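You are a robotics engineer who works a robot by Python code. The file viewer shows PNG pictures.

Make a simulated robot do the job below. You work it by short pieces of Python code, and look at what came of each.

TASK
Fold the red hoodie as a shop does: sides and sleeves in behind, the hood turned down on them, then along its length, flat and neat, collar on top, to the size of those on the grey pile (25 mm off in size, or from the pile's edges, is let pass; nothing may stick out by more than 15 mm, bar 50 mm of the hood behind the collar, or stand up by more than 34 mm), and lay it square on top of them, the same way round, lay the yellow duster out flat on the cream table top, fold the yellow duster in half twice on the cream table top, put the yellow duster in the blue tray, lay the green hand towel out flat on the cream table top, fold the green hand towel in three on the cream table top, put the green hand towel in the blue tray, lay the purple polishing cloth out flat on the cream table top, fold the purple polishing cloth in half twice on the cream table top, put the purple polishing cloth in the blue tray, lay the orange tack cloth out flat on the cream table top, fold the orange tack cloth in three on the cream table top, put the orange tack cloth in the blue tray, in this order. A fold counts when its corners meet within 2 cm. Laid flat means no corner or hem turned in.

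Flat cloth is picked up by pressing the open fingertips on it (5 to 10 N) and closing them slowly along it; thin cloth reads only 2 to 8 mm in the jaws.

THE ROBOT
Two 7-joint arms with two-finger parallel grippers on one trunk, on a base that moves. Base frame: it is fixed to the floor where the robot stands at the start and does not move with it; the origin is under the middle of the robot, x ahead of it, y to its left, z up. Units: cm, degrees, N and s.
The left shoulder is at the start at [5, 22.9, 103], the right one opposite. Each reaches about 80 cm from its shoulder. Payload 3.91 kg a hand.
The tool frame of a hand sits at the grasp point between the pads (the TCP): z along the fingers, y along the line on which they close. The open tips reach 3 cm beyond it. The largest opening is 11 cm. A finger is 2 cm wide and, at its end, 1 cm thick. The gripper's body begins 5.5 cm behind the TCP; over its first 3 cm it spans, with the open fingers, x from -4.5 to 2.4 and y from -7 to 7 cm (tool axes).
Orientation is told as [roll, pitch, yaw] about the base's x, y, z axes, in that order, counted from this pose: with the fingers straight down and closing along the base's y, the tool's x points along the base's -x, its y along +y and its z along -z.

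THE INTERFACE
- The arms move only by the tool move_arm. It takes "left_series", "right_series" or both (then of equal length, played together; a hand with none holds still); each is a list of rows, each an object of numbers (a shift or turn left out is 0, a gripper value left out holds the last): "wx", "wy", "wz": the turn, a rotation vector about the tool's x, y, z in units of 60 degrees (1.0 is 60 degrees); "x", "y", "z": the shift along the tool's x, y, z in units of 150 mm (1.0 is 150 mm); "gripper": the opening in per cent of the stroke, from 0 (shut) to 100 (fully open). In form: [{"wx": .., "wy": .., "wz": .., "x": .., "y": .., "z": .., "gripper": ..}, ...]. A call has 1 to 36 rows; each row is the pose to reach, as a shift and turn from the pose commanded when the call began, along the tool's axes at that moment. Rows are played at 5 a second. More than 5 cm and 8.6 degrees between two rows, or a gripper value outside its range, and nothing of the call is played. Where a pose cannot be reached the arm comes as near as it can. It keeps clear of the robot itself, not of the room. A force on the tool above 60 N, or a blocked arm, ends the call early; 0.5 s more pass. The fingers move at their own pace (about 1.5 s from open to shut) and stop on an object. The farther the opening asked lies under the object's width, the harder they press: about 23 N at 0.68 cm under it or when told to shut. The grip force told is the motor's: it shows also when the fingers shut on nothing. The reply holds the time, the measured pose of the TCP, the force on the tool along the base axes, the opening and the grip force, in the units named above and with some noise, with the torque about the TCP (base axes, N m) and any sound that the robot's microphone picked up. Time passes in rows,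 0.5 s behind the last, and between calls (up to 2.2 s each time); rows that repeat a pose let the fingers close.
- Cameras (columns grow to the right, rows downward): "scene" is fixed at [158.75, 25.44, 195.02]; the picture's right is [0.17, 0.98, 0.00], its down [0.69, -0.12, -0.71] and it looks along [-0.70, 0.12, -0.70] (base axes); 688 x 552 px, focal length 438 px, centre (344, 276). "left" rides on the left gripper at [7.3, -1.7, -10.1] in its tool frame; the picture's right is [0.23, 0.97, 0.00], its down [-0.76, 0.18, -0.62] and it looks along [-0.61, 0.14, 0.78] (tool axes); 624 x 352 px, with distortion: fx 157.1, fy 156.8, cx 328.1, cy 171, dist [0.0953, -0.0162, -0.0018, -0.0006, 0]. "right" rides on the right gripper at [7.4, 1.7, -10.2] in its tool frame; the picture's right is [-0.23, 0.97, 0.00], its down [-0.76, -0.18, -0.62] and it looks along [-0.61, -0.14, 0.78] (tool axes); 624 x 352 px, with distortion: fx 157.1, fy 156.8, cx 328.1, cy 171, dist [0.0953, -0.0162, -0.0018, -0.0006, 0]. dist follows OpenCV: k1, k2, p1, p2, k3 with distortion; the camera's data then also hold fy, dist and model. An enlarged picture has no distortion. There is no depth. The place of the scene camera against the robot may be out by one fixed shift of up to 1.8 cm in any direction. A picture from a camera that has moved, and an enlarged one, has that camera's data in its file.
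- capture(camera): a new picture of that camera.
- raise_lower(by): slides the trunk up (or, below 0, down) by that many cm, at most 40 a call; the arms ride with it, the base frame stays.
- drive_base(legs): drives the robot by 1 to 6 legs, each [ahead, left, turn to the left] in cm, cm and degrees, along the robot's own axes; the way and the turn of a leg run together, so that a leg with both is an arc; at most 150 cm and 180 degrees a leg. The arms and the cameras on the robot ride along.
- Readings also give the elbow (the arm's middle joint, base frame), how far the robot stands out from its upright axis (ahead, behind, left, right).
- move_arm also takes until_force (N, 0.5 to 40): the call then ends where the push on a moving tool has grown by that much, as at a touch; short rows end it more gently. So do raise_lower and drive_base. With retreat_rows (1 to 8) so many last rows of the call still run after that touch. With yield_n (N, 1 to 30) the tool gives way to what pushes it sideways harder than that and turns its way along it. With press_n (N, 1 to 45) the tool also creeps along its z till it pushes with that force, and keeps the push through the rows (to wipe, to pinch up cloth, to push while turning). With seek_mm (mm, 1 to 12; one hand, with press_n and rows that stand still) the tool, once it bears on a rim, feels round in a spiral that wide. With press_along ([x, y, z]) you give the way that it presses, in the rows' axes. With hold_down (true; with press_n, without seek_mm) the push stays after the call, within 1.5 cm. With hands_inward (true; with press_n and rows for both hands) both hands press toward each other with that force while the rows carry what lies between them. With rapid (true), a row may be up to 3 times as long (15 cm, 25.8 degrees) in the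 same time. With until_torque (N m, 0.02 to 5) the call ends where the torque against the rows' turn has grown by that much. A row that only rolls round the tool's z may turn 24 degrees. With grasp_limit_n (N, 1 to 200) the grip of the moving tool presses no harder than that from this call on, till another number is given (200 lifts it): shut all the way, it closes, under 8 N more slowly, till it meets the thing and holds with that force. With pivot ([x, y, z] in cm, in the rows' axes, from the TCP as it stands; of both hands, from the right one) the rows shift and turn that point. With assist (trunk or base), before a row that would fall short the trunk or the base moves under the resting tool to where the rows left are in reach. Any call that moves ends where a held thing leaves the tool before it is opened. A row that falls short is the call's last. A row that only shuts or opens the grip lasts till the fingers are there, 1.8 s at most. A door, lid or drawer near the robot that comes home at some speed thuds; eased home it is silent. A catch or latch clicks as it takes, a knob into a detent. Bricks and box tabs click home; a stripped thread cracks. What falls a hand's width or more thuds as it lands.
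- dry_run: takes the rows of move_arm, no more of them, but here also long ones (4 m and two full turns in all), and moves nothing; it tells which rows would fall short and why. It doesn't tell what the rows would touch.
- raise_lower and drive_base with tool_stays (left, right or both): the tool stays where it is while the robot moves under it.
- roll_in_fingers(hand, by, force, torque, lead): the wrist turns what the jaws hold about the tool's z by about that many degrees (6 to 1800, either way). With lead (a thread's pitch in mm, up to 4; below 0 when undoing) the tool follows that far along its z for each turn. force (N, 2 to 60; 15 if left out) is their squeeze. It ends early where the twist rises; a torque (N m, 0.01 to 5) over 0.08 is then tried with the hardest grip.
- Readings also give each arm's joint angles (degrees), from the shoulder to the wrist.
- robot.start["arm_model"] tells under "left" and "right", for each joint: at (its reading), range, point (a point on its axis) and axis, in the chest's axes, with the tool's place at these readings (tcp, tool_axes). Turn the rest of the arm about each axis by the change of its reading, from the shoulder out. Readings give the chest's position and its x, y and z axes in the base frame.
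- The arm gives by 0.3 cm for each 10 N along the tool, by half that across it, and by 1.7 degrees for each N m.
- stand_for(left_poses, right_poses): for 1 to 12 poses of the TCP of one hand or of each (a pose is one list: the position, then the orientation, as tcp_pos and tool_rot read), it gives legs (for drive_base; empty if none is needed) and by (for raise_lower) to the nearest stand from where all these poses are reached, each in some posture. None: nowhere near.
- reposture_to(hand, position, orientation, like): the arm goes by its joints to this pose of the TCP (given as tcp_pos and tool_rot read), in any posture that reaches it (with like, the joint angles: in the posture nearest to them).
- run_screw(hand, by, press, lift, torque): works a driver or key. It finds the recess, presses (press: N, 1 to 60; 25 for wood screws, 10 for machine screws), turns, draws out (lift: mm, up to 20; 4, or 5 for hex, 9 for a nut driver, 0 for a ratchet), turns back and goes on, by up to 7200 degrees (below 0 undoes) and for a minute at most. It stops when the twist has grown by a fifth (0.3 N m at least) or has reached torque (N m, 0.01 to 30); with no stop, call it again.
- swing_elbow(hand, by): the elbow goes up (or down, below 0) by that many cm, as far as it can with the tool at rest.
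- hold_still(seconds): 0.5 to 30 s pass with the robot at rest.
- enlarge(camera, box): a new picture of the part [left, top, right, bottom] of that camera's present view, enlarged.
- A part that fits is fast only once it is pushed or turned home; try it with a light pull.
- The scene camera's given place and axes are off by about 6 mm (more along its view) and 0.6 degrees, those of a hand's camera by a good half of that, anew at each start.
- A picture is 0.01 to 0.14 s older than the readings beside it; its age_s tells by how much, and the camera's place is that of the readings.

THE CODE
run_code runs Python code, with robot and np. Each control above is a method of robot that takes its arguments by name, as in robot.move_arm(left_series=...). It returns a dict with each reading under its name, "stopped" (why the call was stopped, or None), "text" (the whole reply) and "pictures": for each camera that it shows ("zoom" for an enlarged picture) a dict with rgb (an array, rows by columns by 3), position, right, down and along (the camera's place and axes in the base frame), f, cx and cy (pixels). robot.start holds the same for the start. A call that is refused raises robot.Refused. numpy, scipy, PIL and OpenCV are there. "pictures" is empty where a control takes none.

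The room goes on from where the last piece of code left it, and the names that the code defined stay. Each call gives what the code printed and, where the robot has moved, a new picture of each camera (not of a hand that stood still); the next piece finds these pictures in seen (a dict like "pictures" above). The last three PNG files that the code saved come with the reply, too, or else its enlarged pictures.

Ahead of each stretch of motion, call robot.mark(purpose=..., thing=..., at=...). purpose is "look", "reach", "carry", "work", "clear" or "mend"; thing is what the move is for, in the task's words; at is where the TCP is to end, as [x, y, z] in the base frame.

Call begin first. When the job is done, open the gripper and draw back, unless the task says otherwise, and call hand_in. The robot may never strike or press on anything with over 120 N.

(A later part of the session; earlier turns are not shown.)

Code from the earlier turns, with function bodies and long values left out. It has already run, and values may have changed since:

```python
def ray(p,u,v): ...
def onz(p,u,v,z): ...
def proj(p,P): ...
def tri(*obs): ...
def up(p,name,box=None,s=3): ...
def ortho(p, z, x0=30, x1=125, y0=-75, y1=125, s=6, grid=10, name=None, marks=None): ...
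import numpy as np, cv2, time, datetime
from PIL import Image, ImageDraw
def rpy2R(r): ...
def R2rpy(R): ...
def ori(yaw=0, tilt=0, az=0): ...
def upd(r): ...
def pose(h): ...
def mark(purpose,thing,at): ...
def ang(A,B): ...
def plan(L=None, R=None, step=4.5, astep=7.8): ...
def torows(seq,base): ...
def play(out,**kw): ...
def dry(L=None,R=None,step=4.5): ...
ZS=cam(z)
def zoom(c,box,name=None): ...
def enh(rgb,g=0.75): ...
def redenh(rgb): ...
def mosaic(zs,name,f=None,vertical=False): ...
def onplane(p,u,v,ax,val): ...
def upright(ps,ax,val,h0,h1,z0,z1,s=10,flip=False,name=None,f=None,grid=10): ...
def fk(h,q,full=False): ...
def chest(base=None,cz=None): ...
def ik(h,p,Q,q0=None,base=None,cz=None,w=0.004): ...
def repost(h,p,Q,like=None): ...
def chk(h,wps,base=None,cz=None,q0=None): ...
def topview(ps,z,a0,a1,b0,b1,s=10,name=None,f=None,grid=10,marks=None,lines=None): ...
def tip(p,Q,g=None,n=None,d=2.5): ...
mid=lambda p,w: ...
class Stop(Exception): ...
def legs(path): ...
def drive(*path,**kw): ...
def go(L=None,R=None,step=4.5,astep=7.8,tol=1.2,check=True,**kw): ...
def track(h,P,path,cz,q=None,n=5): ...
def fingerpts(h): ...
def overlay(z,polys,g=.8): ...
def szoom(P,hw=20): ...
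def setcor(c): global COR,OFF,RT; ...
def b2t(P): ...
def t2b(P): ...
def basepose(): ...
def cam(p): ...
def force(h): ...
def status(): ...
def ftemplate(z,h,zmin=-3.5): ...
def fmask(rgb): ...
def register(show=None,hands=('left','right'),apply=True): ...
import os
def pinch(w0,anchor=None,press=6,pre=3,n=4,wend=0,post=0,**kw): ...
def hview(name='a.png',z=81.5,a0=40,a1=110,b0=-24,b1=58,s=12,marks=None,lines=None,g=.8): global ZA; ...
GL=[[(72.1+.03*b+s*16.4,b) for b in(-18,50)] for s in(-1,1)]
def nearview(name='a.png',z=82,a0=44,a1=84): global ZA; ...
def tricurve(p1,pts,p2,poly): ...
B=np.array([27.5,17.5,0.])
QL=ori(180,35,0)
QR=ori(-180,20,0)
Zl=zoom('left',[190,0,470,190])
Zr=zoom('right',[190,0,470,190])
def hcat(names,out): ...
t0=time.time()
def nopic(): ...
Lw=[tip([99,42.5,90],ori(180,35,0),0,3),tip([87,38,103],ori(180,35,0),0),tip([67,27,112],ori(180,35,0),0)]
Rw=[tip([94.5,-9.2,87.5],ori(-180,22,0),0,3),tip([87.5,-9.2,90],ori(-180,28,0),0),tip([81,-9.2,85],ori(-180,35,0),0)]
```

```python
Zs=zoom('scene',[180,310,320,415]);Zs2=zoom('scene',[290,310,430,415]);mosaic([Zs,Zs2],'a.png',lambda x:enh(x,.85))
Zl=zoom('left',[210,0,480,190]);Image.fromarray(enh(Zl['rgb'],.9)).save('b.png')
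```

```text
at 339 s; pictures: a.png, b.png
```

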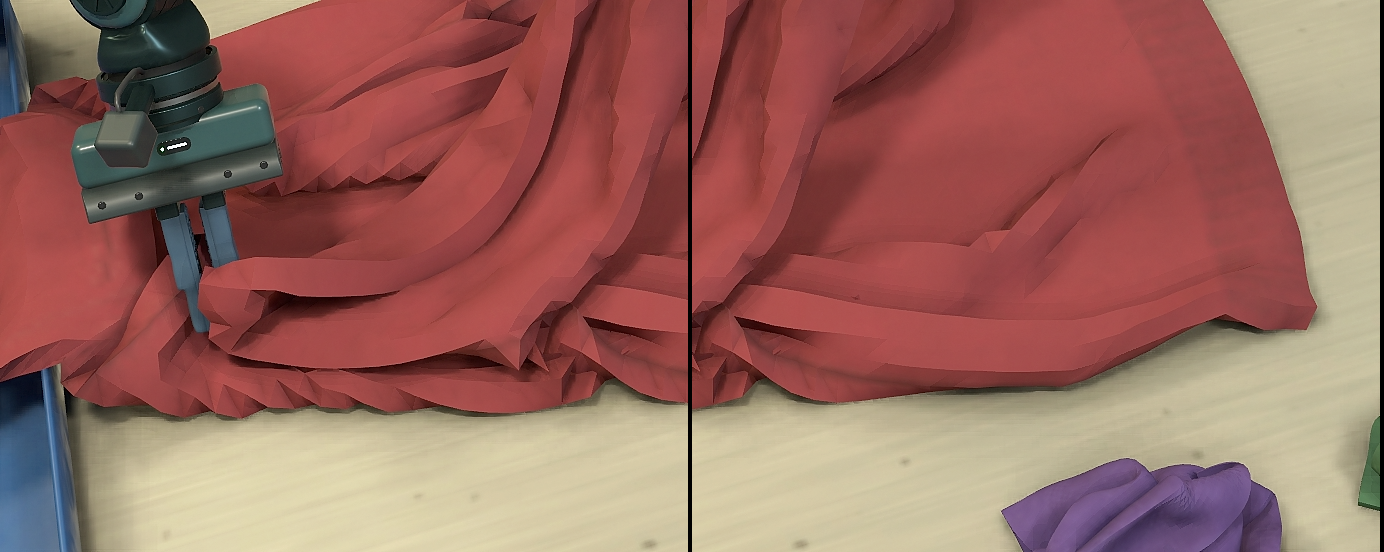

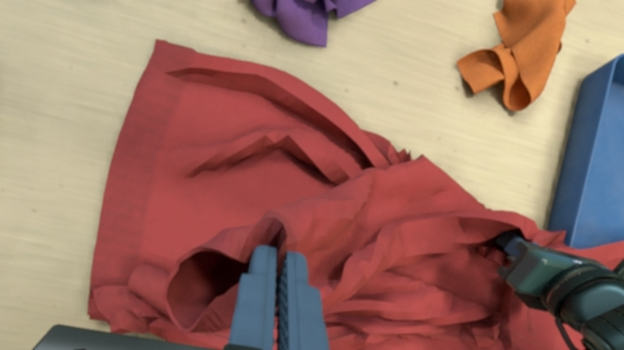

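```python
t0=time.time()
Lw=[tip([58,16,117],ori(170,45,-70),0)]
chk('left',Lw+[tip([52,12,116],ori(170,50,-80),0)])
mark('work','red hoodie sleeve',[57,18,119])
go(L=Lw,step=3); status(); print(time.time()-t0)
def farview(name='a.png',z=81.5,a0=66,a1=104):
    global ZA
    ZA=[zoom('scene',bx) for bx in([175,295,325,415],[290,290,440,410])]
    return topview(ZA,z,a0,a1,-22,56,s=13,name=name,f=lambda x:enh(x,.8),lines=GL)
farview()
```

```text
l [ 57.  18. 119.] [122  34 -61 111 -63  77  85] err 0.0 elbow [ 55.  56. 117.]
l [ 52.  14. 118.] [121  32 -60 119 -62  67  96] err 0.0 elbow [ 55.  55. 117.]
L tip [ 57.9  16.2 116.9] z [ 0.25 -0.67 -0.7 ] y [-0.26 -0.75  0.61] w 0.36 F [ 0.5 -0.1 -0.6] q [122, 35, -62, 112, -62, 76, 84]
R tip [81.2 -9.3 84.5] z [ 0.57 -0.   -0.82] y [-0. -1.  0.] w 0.7 F [-0.8  0.6  0. ] q [93, 59, -94, 111, -118, 67, 57]
base [26.7 17.7 -1.1] chest 102.16 t 340.1 | 09:58
38.442113161087036
at 341 s; pictures: scene, left, a.png
```

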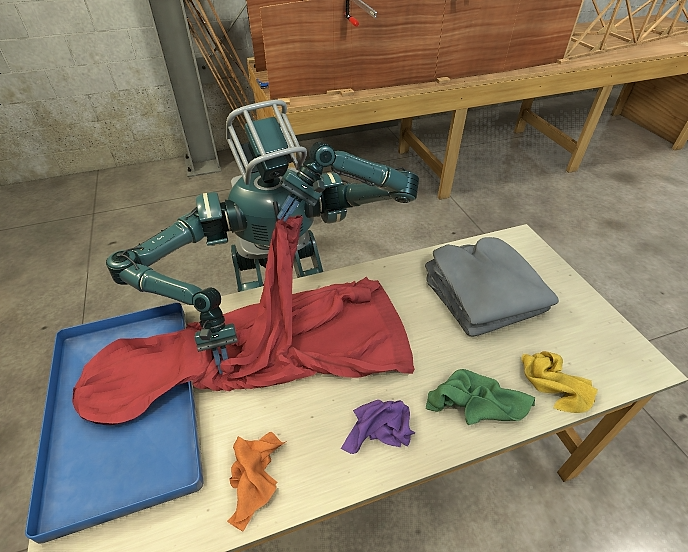

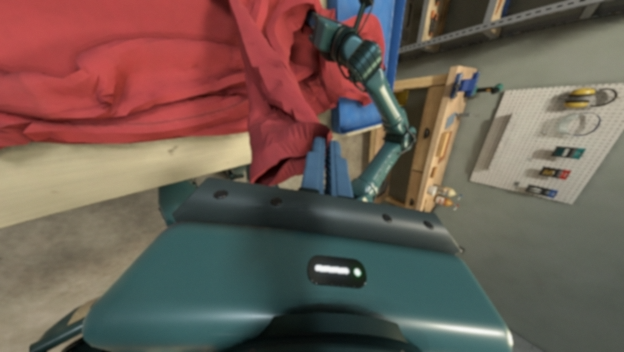

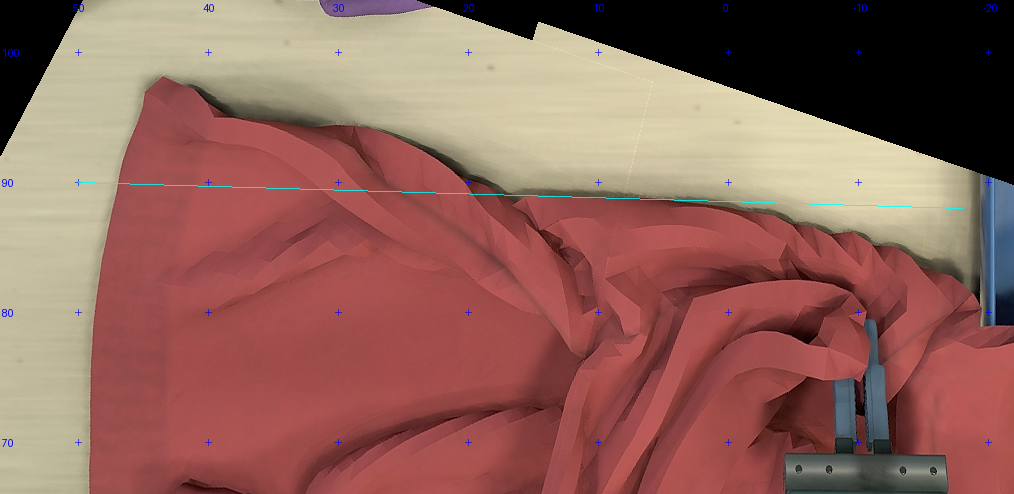

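```python
t0=time.time()
mark('work','red hoodie sleeve',[73,43,87])
Lw=[tip([62,31,106],ori(180,35,-60),0),tip([69,41,92],ori(180,28,-60),0),tip([73,43,84.5],ori(180,28,-70),0)]
go(L=Lw,step=3.5); status()
hview(z=82,lines=GL,s=10); print(time.time()-t0)
```

```text
L tip [73.1 42.7 84.5] z [ 0.16 -0.44 -0.88] y [-0.04 -0.9   0.44] w 0.33 F [ 0.3 -0.5  0.1] q [83, 70, -79, 107, -75, 72, 35]
R tip [81.2 -9.3 84.5] z [ 0.57 -0.   -0.82] y [-0. -1.  0.] w 0.7 F [-0.5  0.6  0. ] q [93, 59, -94, 111, -118, 68, 57]
base [26.7 17.7 -1.1] chest 102.21 t 344.2 | 10:00
105.89759063720703
at 344 s; pictures: scene, left, a.png
```

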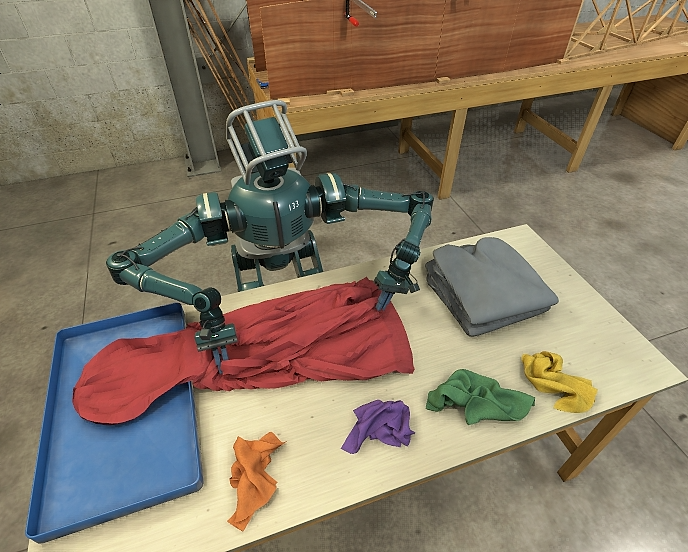

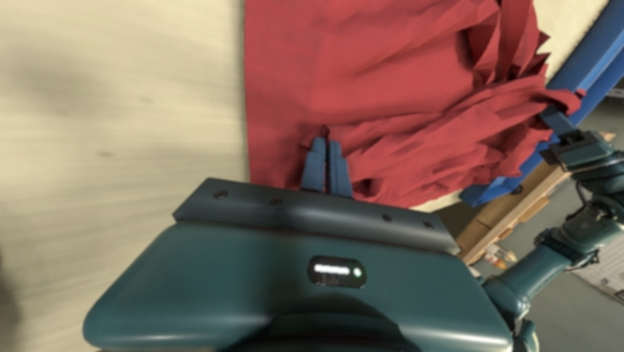

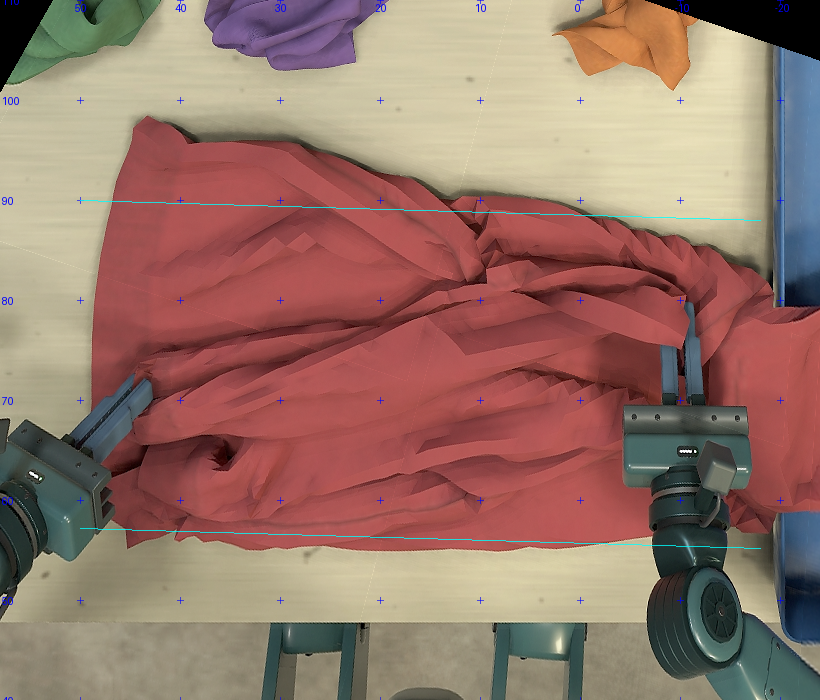

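```python
t0=time.time()
pl,Ql=pose('left')
mark('reach','red hoodie side',[95,43.5,84])
QL=ori(180,25,0)
go(L=[(None,None,3,3),(pl+[0,2,6],None,3),tip([93,43.5,88],QL,6)]); status()
Zl=zoom('left',[190,0,470,190]);topview([Zl],81.5,84,106,28,54,s=18,name='a.png',f=lambda x:enh(x,.9),grid=2)
Zs=zoom('scene',[330,325,430,400]);Image.fromarray(enh(Zs['rgb'],.85)).save('b.png');print(time.time()-t0)
```

```text
L tip [93.  43.5 87.8] z [ 0.42  0.   -0.91] y [-0. -1. -0.] w 6.04 F [-0.1 -0.3  0. ] q [94, 38, -86, 70, -103, 76, 34]
R tip [81.2 -9.3 84.6] z [ 0.57 -0.   -0.82] y [-0. -1.  0.] w 0.7 F [ 0.2  0.9 -0.5] q [93, 59, -94, 111, -118, 67, 57]
base [26.7 17.7 -1.1] chest 102.4 t 347.4 | 10:02
69.12947607040405
at 347 s; pictures: scene, left, a.png, b.png
```

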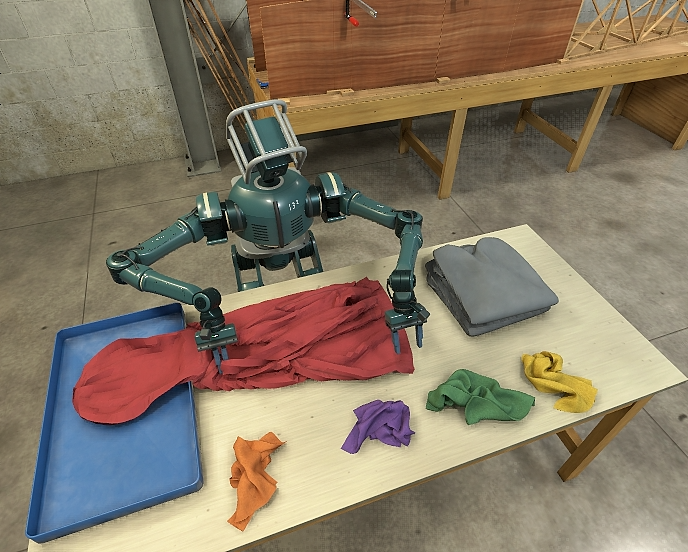

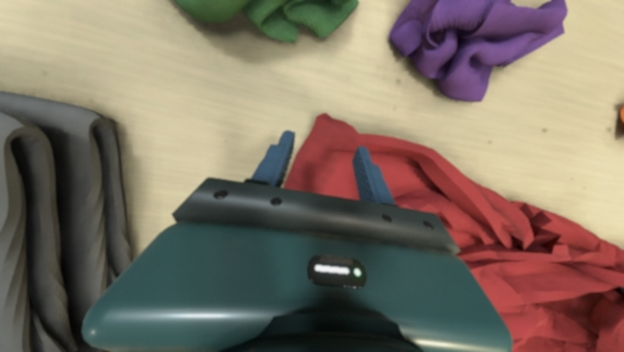

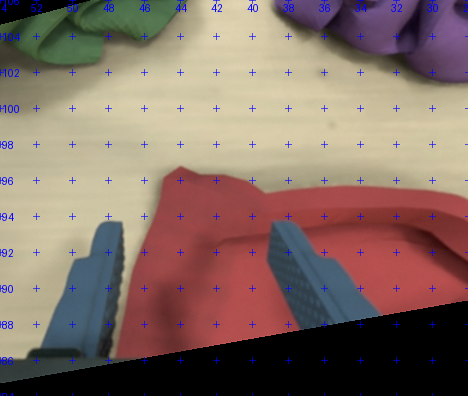

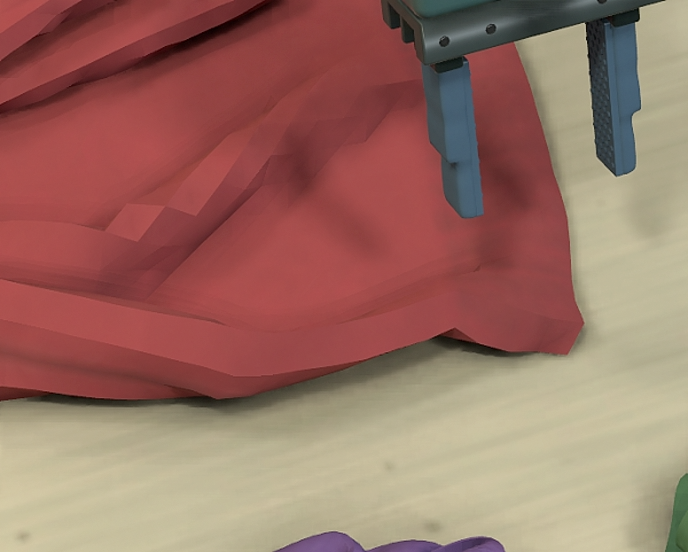

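```python
t0=time.time()
go(L=[tip([95,43.6,83.5],QL,6.5,d=3),tip([95,43.6,80.7],QL,6.5,2,d=3)])
r=pinch({'left':6.5},pre=2,n=4); status()
mark('work','red hoodie side',[83,45.5,86])
go(L=[tip([94,44.5,86],ori(180,28,0),0,3),tip([89,45.3,87.5],ori(180,35,0),0,3),tip([83.8,45.5,84],ori(180,45,-15),0,3)]); status()
farview(z=82); print(time.time()-t0)
```

```text
L tip [95.1 43.6 81.3] z [ 0.43 -0.   -0.9 ] y [-0. -1.  0.] w 0.85 F [-1.  -1.8  8.4] q [87, 36, -87, 64, -106, 67, 32]
R tip [81.2 -9.3 84.6] z [ 0.57 -0.   -0.82] y [-0. -1.  0.] w 0.73 F [ 0.9  0.7 -0.1] q [93, 59, -94, 111, -118, 67, 57]
base [26.7 17.7 -1.1] chest 102.4 t 356.0 | 10:06
L tip [83.8 45.6 83.8] z [ 0.68 -0.18 -0.71] y [-0.07 -0.98  0.18] w 0.71 F [-0.  -1.5  0.2] q [80, 68, -85, 110, -120, 50, 52]
R tip [81.2 -9.3 84.6] z [ 0.57 -0.   -0.82] y [-0. -1.  0.] w 0.73 F [ 0.4  1.2 -0.8] q [93, 59, -94, 111, -118, 67, 57]
base [26.7 17.7 -1.1] chest 102.4 t 358.3 | 10:07
289.0610671043396
at 358 s; pictures: scene, left, a.png
```

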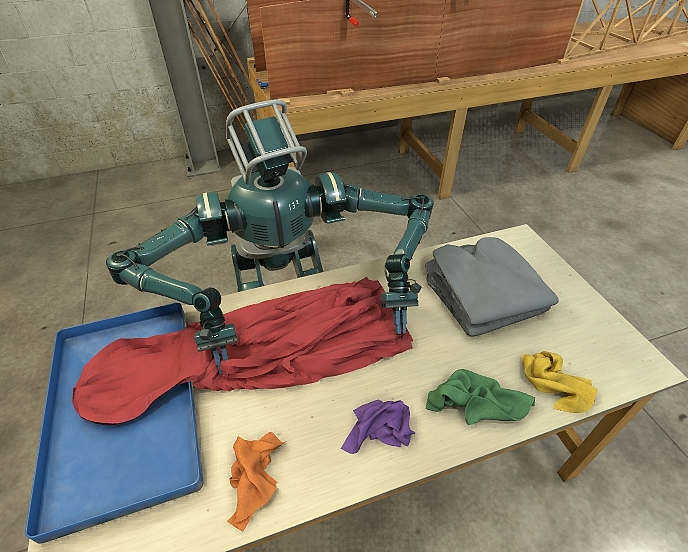

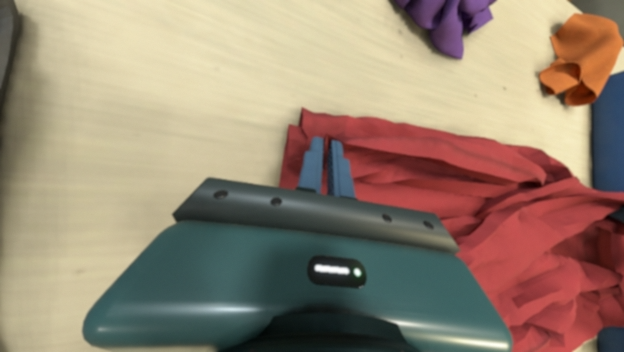

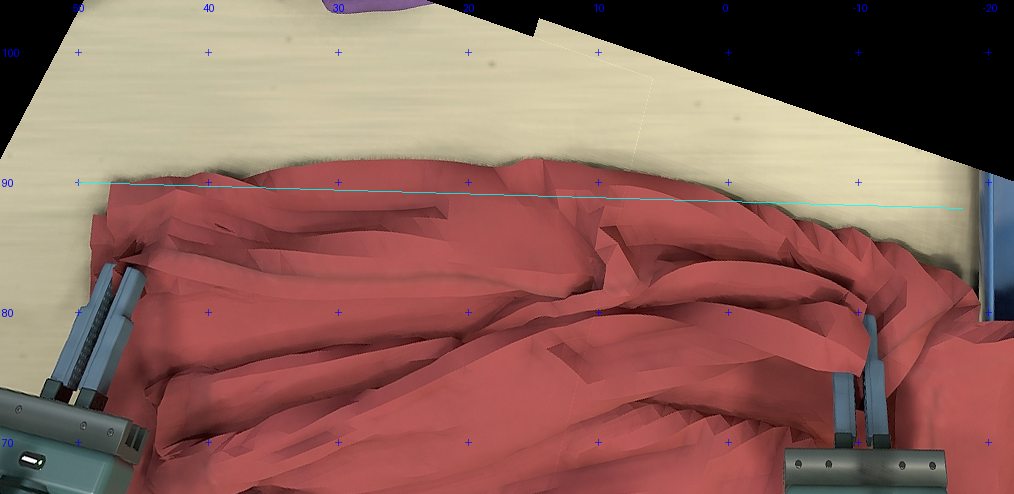

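```python
t0=time.time()
pr,Qr=pose('right')
mark('reach','red hoodie side',[82,23,86])
Q=ori(-90,12,65)
Lw=[(None,None,None),(None,None,None),tip([81.8,45.6,84],ori(180,45,-15),0)]
Rw=[(None,None,3,3),(pr+[-3,-1,7],None,3),tip([81,22,92],Q,5)]
chk('right',[tip([83,23,82.5],Q)])
go(L=Lw,R=Rw); status()
Zr=zoom('right',[190,0,470,190]);Zl=zoom('left',[300,60,624,260]);mosaic([Zr,Zl],'b.png',lambda x:enh(x,.9),True)
farview(z=83); print(time.time()-t0)
```

```text
r [83. 23. 85.] [ 88   1 -85  58 -92  82 -34] err 0.0 elbow [ 63.  -5. 102.]
L tip [81.7 45.4 83.9] z [ 0.68 -0.17 -0.71] y [-0.06 -0.98  0.18] w 0.7 F [-0.8 -0.4  0.1] q [80, 71, -84, 115, -122, 51, 56]
R tip [80.7 22.  92. ] z [ 0.09  0.18 -0.98] y [ 1.   -0.    0.09] w 5.02 F [ 0.8  0.1 -0.4] q [100, 5, -86, 64, -82, 87, -31]
base [26.7 17.7 -1.1] chest 102.44 t 362.6 | 10:09
127.40457820892334
at 364 s; pictures: scene, right, left, b.png, a.png
```

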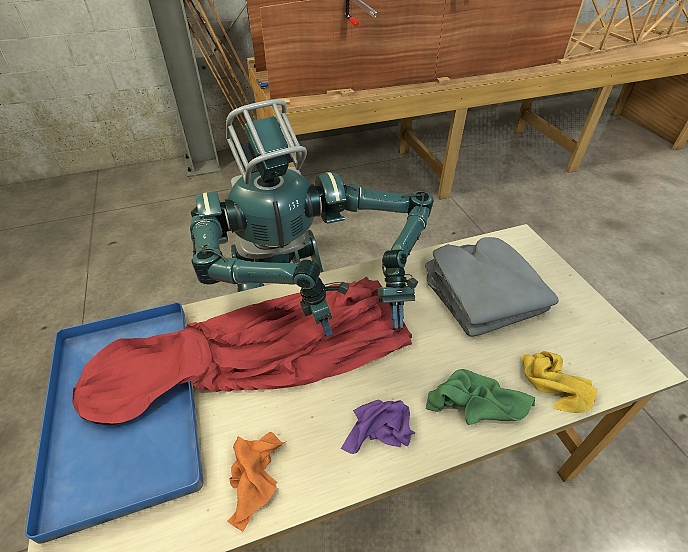

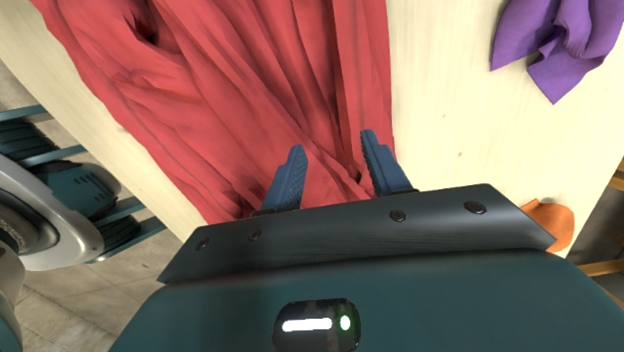

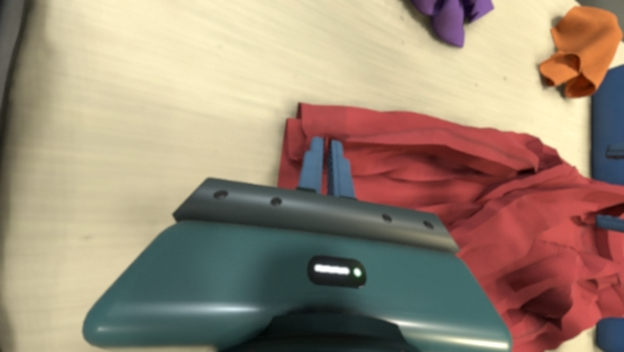

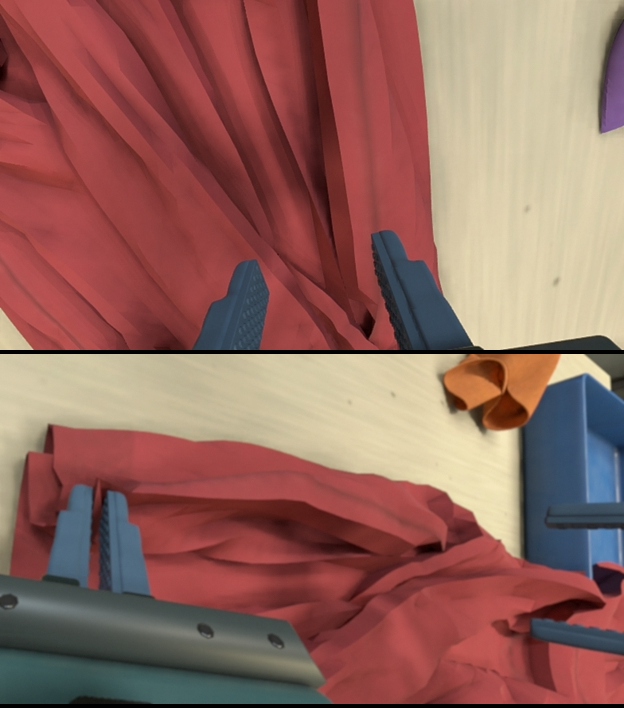

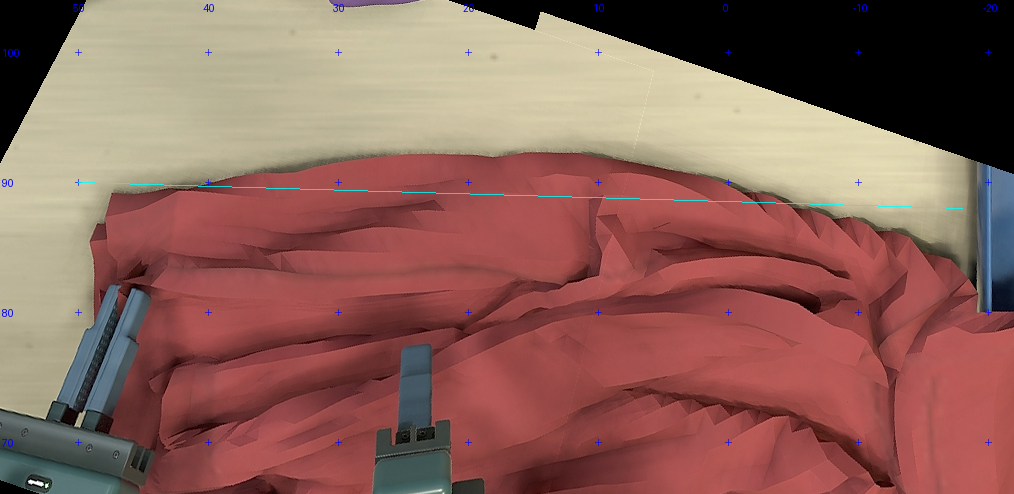

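```python
for z in(82,83.5,85):
    print(z,[onz(Zr,*p,z)[:2].round(1).tolist() for p in((322,170),(376,170),(432,170),(330,240),(380,225),(300,200),(415,10),(60,60))])
u=proj(ZA[1],[83,22,83]);print([onz(ZA[1],*u,z).round(1) for z in(82,83.5,85)])
```

```text
82 [[83.0, 25.5], [86.7, 24.6], [90.6, 23.7], [82.6, 20.6], [86.5, 20.8], [81.0, 23.9], [90.1, 32.6], [69.1, 34.9]]
83.5 [[82.9, 25.6], [86.4, 24.8], [90.1, 23.9], [82.5, 21.0], [86.2, 21.1], [81.1, 24.1], [89.5, 32.2], [69.8, 34.4]]
85 [[82.8, 25.7], [86.0, 24.9], [89.5, 24.1], [82.4, 21.3], [85.9, 21.5], [81.1, 24.3], [89.0, 31.9], [70.6, 33.9]]
[array([82.3, 22.2, 82. ]), array([83.4, 21.9, 83.5]), array([84.4, 21.6, 85. ])]
at 364 s; pictures: none, as the robot has not moved
```

```python
t0=time.time()
Q=ori(-90,12,65)
mark('work','red hoodie side',[79,22,87])
go(R=[tip([83.8,22,87],Q,6,d=3),tip([83.8,22,83.2],Q,6,2,d=3),(None,None,0,1),tip([82.5,22,85.5],ori(-90,16,40),0,2,d=3),tip([79,22,84],ori(-90,28,20),0,3,d=3)]); status()
hview(z=82.5,lines=GL,s=10); print(time.time()-t0)
```

```text
L tip [81.7 45.4 83.9] z [ 0.68 -0.17 -0.71] y [-0.06 -0.98  0.18] w 0.7 F [-0.6  0.1  0.7] q [80, 71, -84, 115, -122, 51, 55]
R tip [78.8 22.1 84.4] z [ 0.44  0.16 -0.88] y [ 0.9  -0.04  0.44] w 0.41 F [ 0.4 -0.4 -0.4] q [97, 12, -97, 93, -108, 71, -5]
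base [26.7 17.7 -1.1] chest 102.44 t 367.2 | 10:11
88.75508284568787
at 367 s; pictures: scene, right, a.png
```

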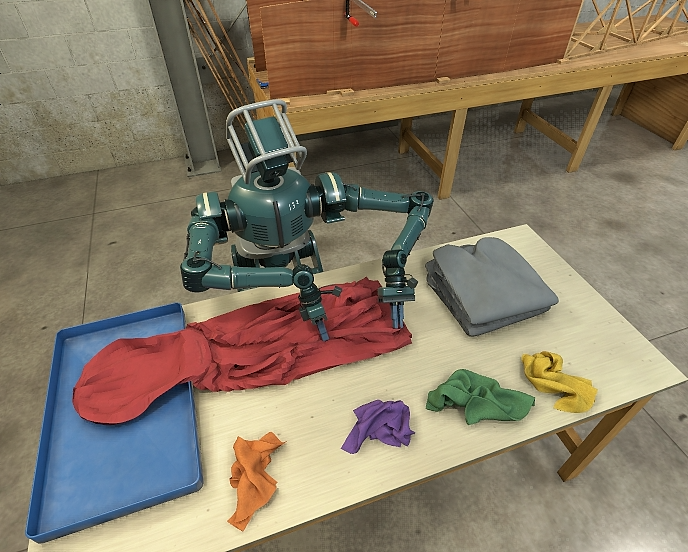

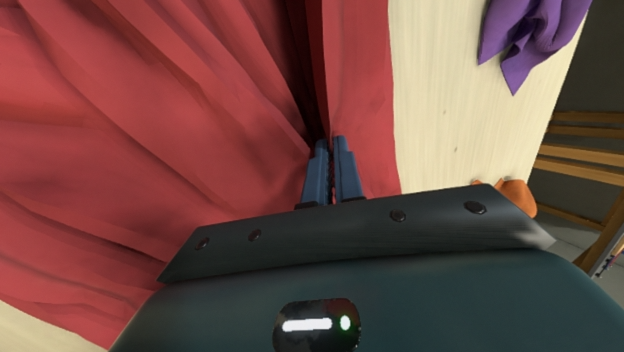

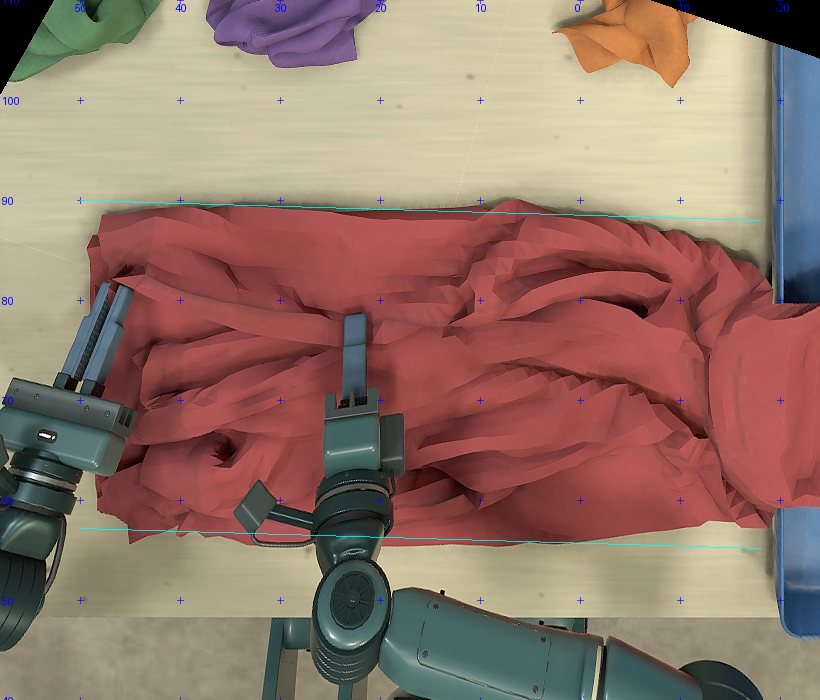

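```python
t0=time.time()
pl,Ql=pose('left')
mark('clear','red hoodie side',[76,52,98])
go(L=[tip([81,45.6,83.2],Ql,0,1),(None,None,2.5,3),(pl+[-4,1.5,4],None,2.5,3),([74,52,98],ori(180,25,-15),4)]); status()
farview(z=82.5); print(time.time()-t0)
```

```text
L tip [74.9 52.  95.5] z [ 0.41 -0.12 -0.9 ] y [-0.03 -0.99  0.11] w 4.02 F [ 0.4 -0.8 -0.5] q [95, 74, -72, 108, -90, 87, 35]
R tip [78.8 22.1 84.3] z [ 0.44  0.16 -0.88] y [ 0.9  -0.05  0.44] w 0.41 F [-0.2 -1.4  0. ] q [97, 12, -97, 93, -108, 71, -5]
base [26.7 17.7 -1.1] chest 102.44 t 369.8 | 10:13
57.10598063468933
at 370 s; pictures: scene, left, a.png
```

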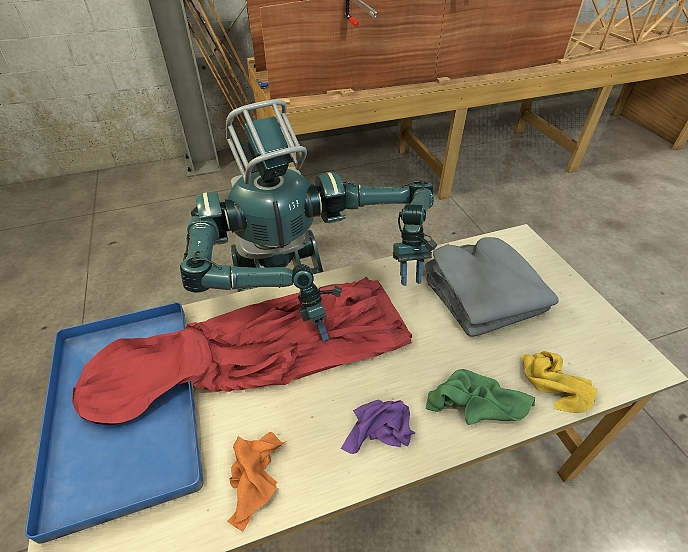

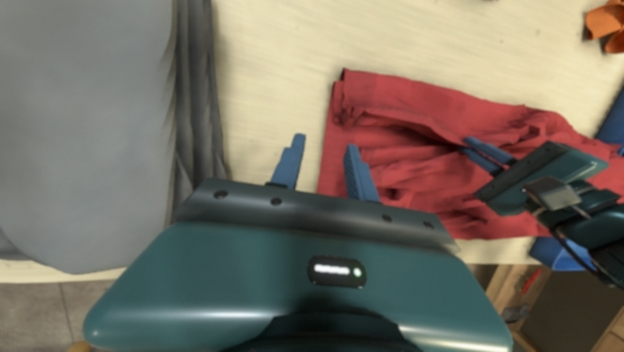

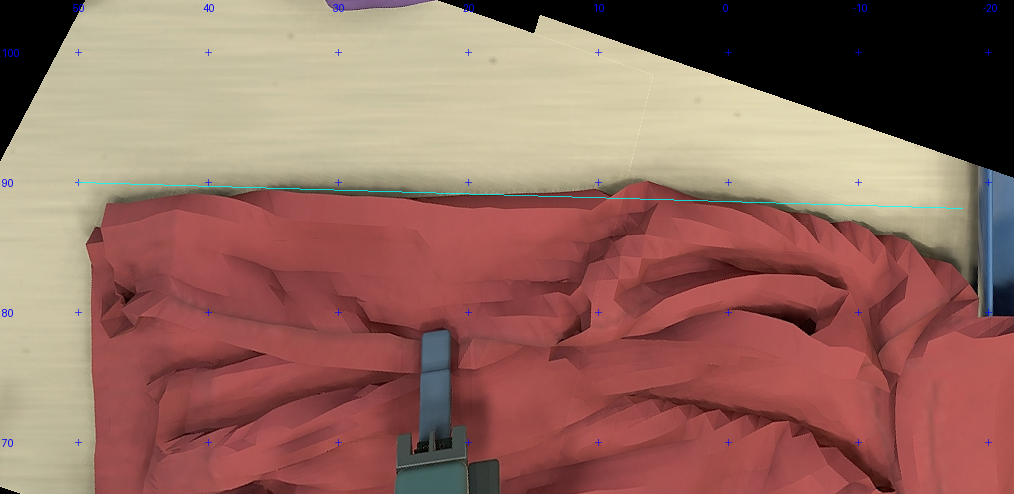

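```python
t0=time.time()
pr,Qr=pose('right')
Zh=zoom('scene',[55,310,235,440]);topview([Zh],82,48,96,-62,-10,s=12,name='b.png',f=lambda x:enh(x,.85),grid=5)
mark('reach','red hoodie hood',[70,-50,86])
Rw=[(None,None,2.5,3),(pr+[-3,-1,6],None,2.5,2),([74,-10,102],ori(-135,15,-20),5.5),tip([71,-47,92],ori(-180,22,-35),5.5)]
go(R=Rw); status()
hview(z=82.5,lines=GL,s=10); print(time.time()-t0)
```

```text
L tip [74.9 52.  95.5] z [ 0.41 -0.12 -0.9 ] y [-0.03 -0.99  0.11] w 4.02 F [-0.6 -0.   0.4] q [96, 74, -74, 109, -90, 87, 35]
R tip [ 71.2 -47.3  92.3] z [ 0.31 -0.22 -0.93] y [-0.03 -0.98  0.22] w 5.49 F [-0.5  0.9  0. ] q [105, 83, -89, 75, -102, 86, -11]
base [26.7 17.7 -1.1] chest 102.54 t 375.1 | 10:14
61.614349603652954
at 375 s; pictures: scene, right, b.png, a.png
```

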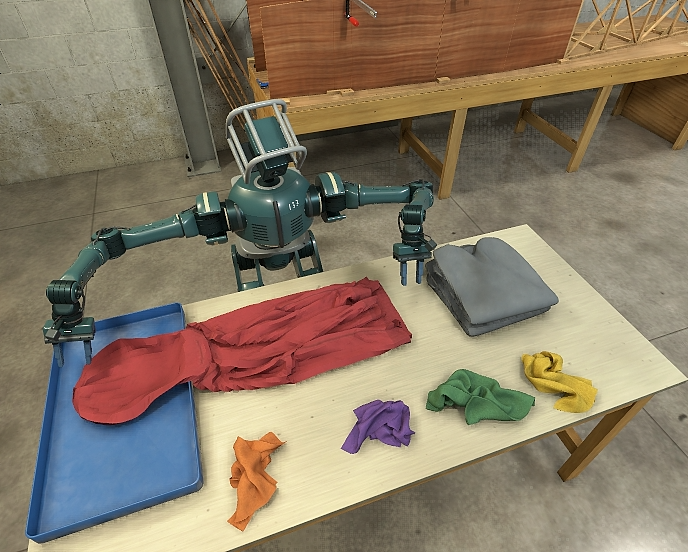

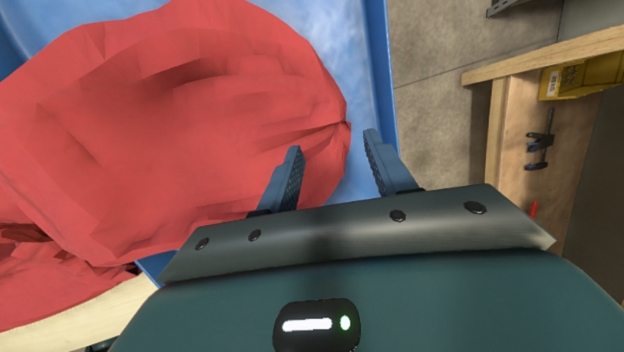

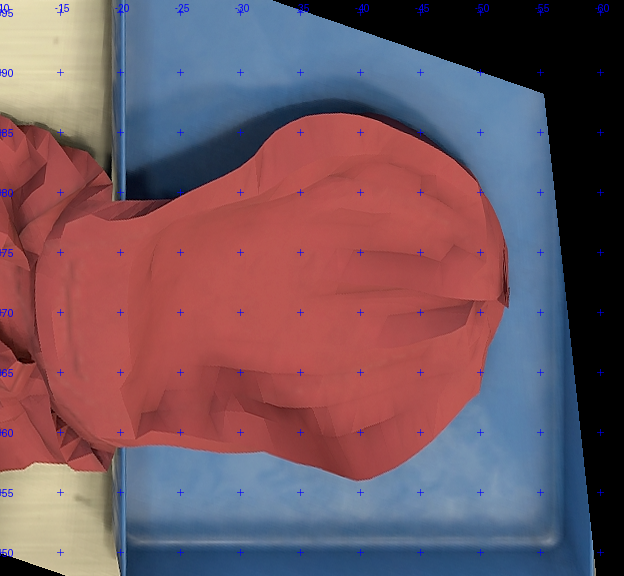

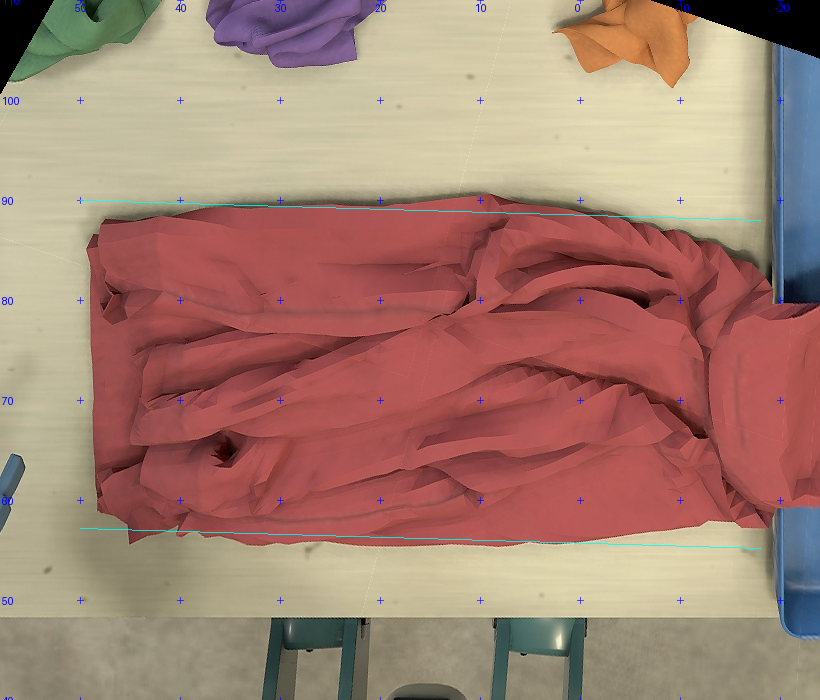

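```python
t0=time.time()
R12=cam(seen['right']);u=proj(Zh,[71,-52.2,82]);P,e=tri((R12,349,122),(Zh,*u));print(P,e)
Q=ori(-180,15,-15)
go(R=[tip([P[0],P[1]+1.6,86],Q,5.5,d=3),tip([P[0],P[1]+1.6,81.4],Q,5.5,2,d=3),(None,None,0,1)]); status()
mark('work','red hoodie hood',[72.5,15,92])
Rw=[tip([71.7,-44,98],ori(-180,15,-15),0),tip([72,-30,109],ori(-180,15,0),0),tip([72,-12,112],ori(-180,15,0),0),tip([72.3,4,104],ori(-180,15,-30),0),tip([72.6,14,92],ori(-180,20,-55),0)]
go(R=Rw,step=3.5); status()
hview(z=85,lines=GL,s=10); print(time.time()-t0)
```

```text
[ 72.04523178 -51.81110948  83.2782744 ] [0.2, 0.2]
L tip [74.9 52.  95.5] z [ 0.41 -0.12 -0.9 ] y [-0.03 -0.99  0.11] w 4.02 F [-0.3  0.1  0.4] q [96, 74, -74, 109, -90, 87, 35]
R tip [ 71.9 -49.9  81.7] z [ 0.25 -0.07 -0.97] y [-0.02 -1.    0.07] w 0.47 F [0.1 1.1 0.3] q [91, 78, -92, 56, -88, 75, -22]
base [26.7 17.7 -1.1] chest 102.54 t 377.6 | 10:15
L tip [74.9 52.  95.5] z [ 0.41 -0.12 -0.9 ] y [-0.03 -0.99  0.11] w 4.02 F [-0.7 -0.8  0. ] q [96, 74, -74, 109, -90, 87, 35]
R tip [72.4 13.9 92.1] z [ 0.2  -0.28 -0.94] y [-0.03 -0.96  0.28] w 0.43 F [ 0.1  0.8 -1. ] q [120, 8, -107, 91, -76, 91, 76]
base [26.7 17.7 -1.1] chest 102.58 t 384.1 | 10:18
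268.6443819999695
at 386 s; pictures: scene, right, a.png
```

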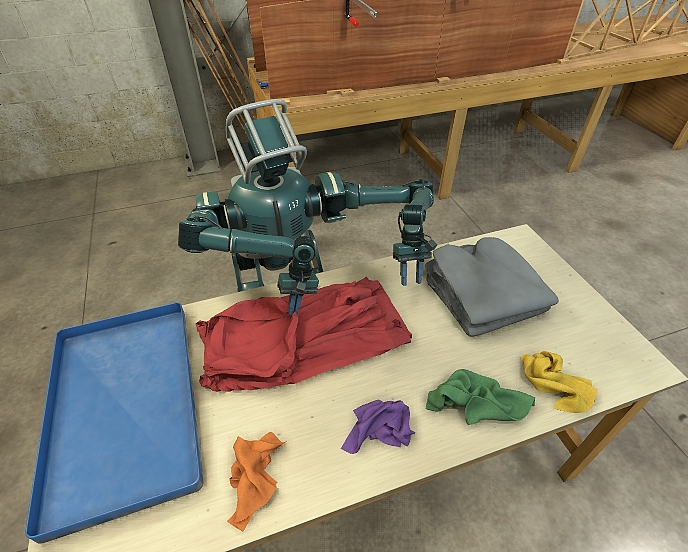

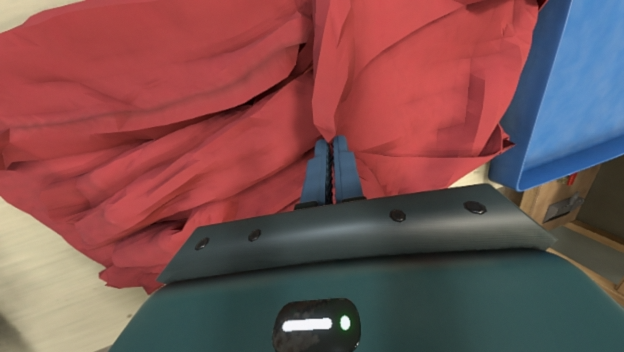

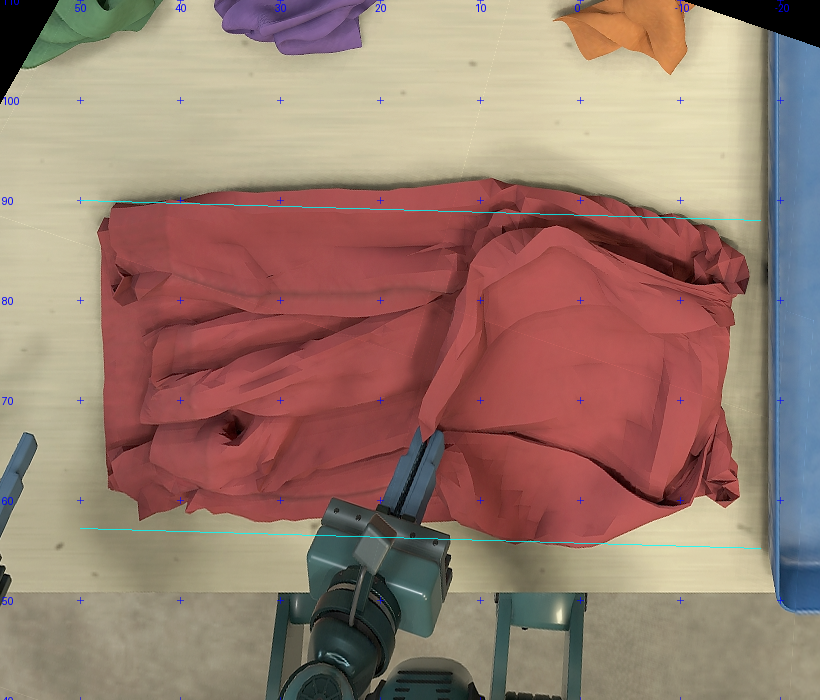

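```python
Zs=zoom('scene',[185,290,315,400]);Image.fromarray(enh(Zs['rgb'],.85)).save('a.png')
Zr=zoom('right',[300,0,580,200]);Image.fromarray(enh(Zr['rgb'],.9)).save('b.png')
```

```text
at 386 s; pictures: a.png, b.png
```

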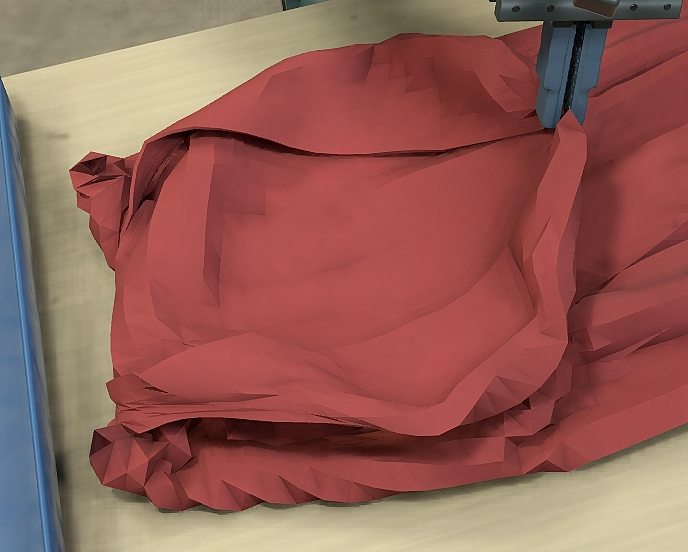

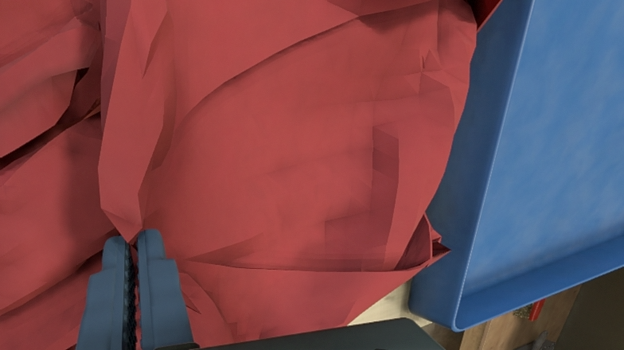

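```python
t0=time.time()
Q=ori(-180,28,-65)
mark('work','red hoodie hood',[73.3,17.5,89])
go(R=[tip([73.3,17.5,87.5],Q,0,3),(None,None,3,3),tip([71,21,96],Q,3,3),tip([66,10,104],ori(-180,10,-60),5)]); status()
hview(z=84,lines=GL,s=10); print(time.time()-t0)
Zr=zoom('right',[150,0,520,210]);Image.fromarray(enh(Zr['rgb'],.9)).save('b.png')
```

```text
L tip [74.9 52.  95.5] z [ 0.41 -0.12 -0.9 ] y [-0.03 -0.99  0.11] w 4.02 F [-0.5 -0.4  0.1] q [96, 74, -74, 109, -90, 87, 35]
R tip [ 66.1  10.1 104. ] z [ 0.08 -0.15 -0.98] y [-0.01 -0.99  0.15] w 5.02 F [ 0.3 -0.5  0.5] q [129, 21, -95, 95, -60, 103, 73]
base [26.7 17.7 -1.1] chest 102.55 t 389.9 | 10:21
82.1155686378479
at 390 s; pictures: scene, right, a.png, b.png
```

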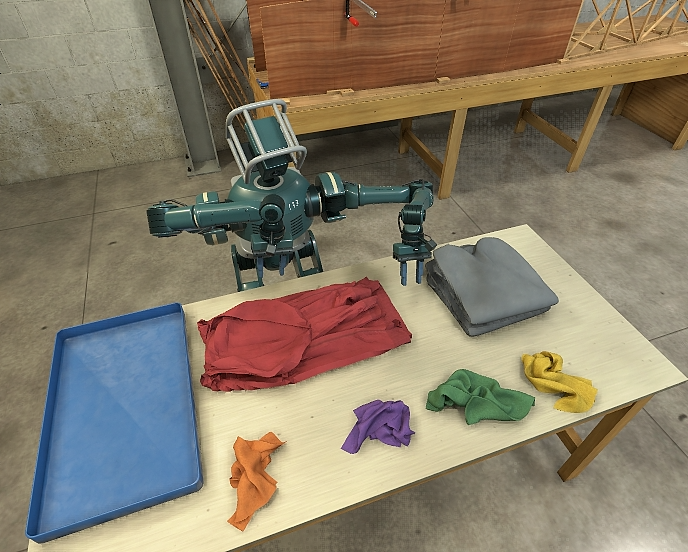

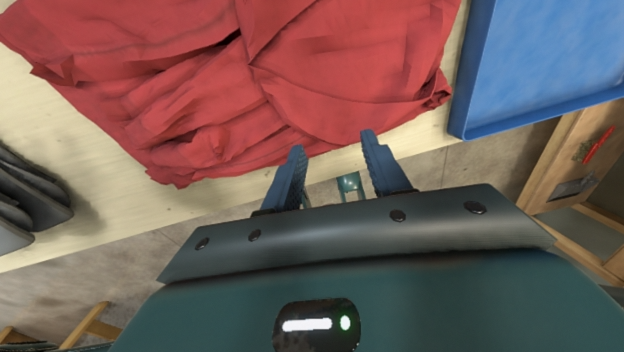

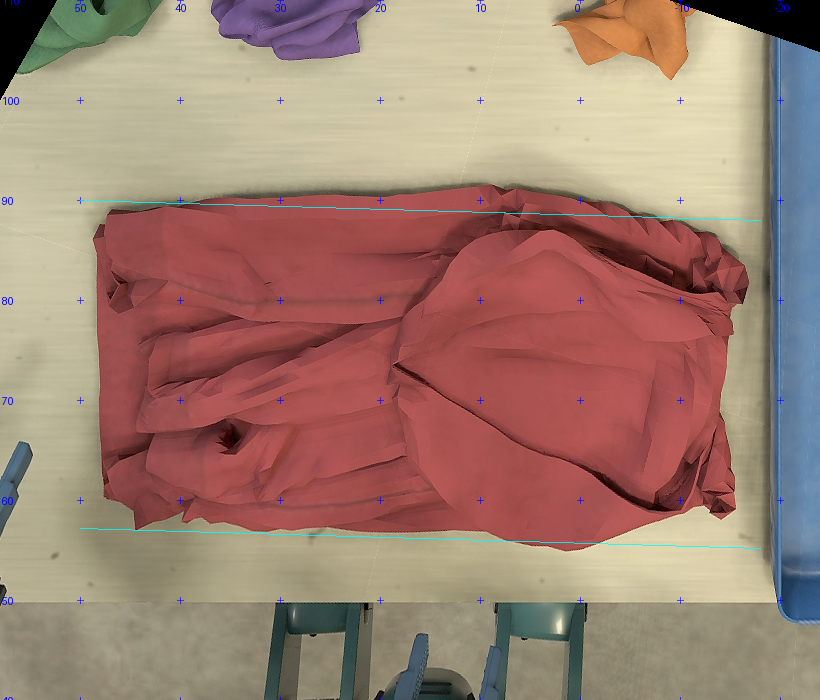

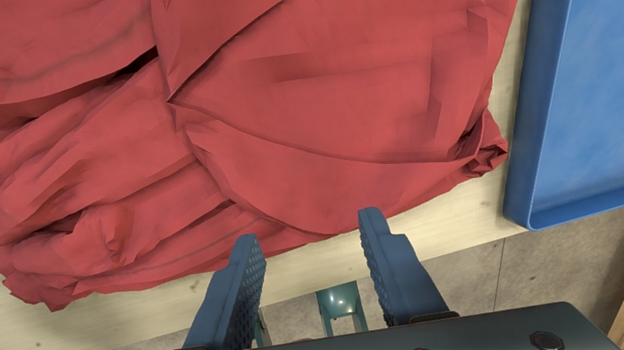

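```python
ZS3=zoom('scene',[410,225,570,345]); mosaic([ZS,ZS3],'a.png')
for (a,b,z) in [((70,160),(98,135),88),((285,465),(266,440),85.5),((627,325),(640,345),86.5),((238,155),(266,147),88)]:
    A=onz(ZS,*a,z);B_=onz(ZS3,*b,z);print(A.round(1),B_.round(1),(B_-A).round(1))
Zl=zoom('left',[0,0,260,300],'b.png')
```

```text
[59.  66.8 88. ] [56.9 70.5 88. ] [-2.1  3.7  0. ]
[91.9 68.2 85.5] [89.4 68.1 85.5] [-2.5 -0.1 -0. ]
[ 89.1 100.3  86.5] [91.2 99.9 86.5] [ 2.1 -0.4  0. ]
[63.  80.5 88. ] [62.9 83.3 88. ] [-0.1  2.8  0. ]
at 390 s; pictures: a.png, b.png
```

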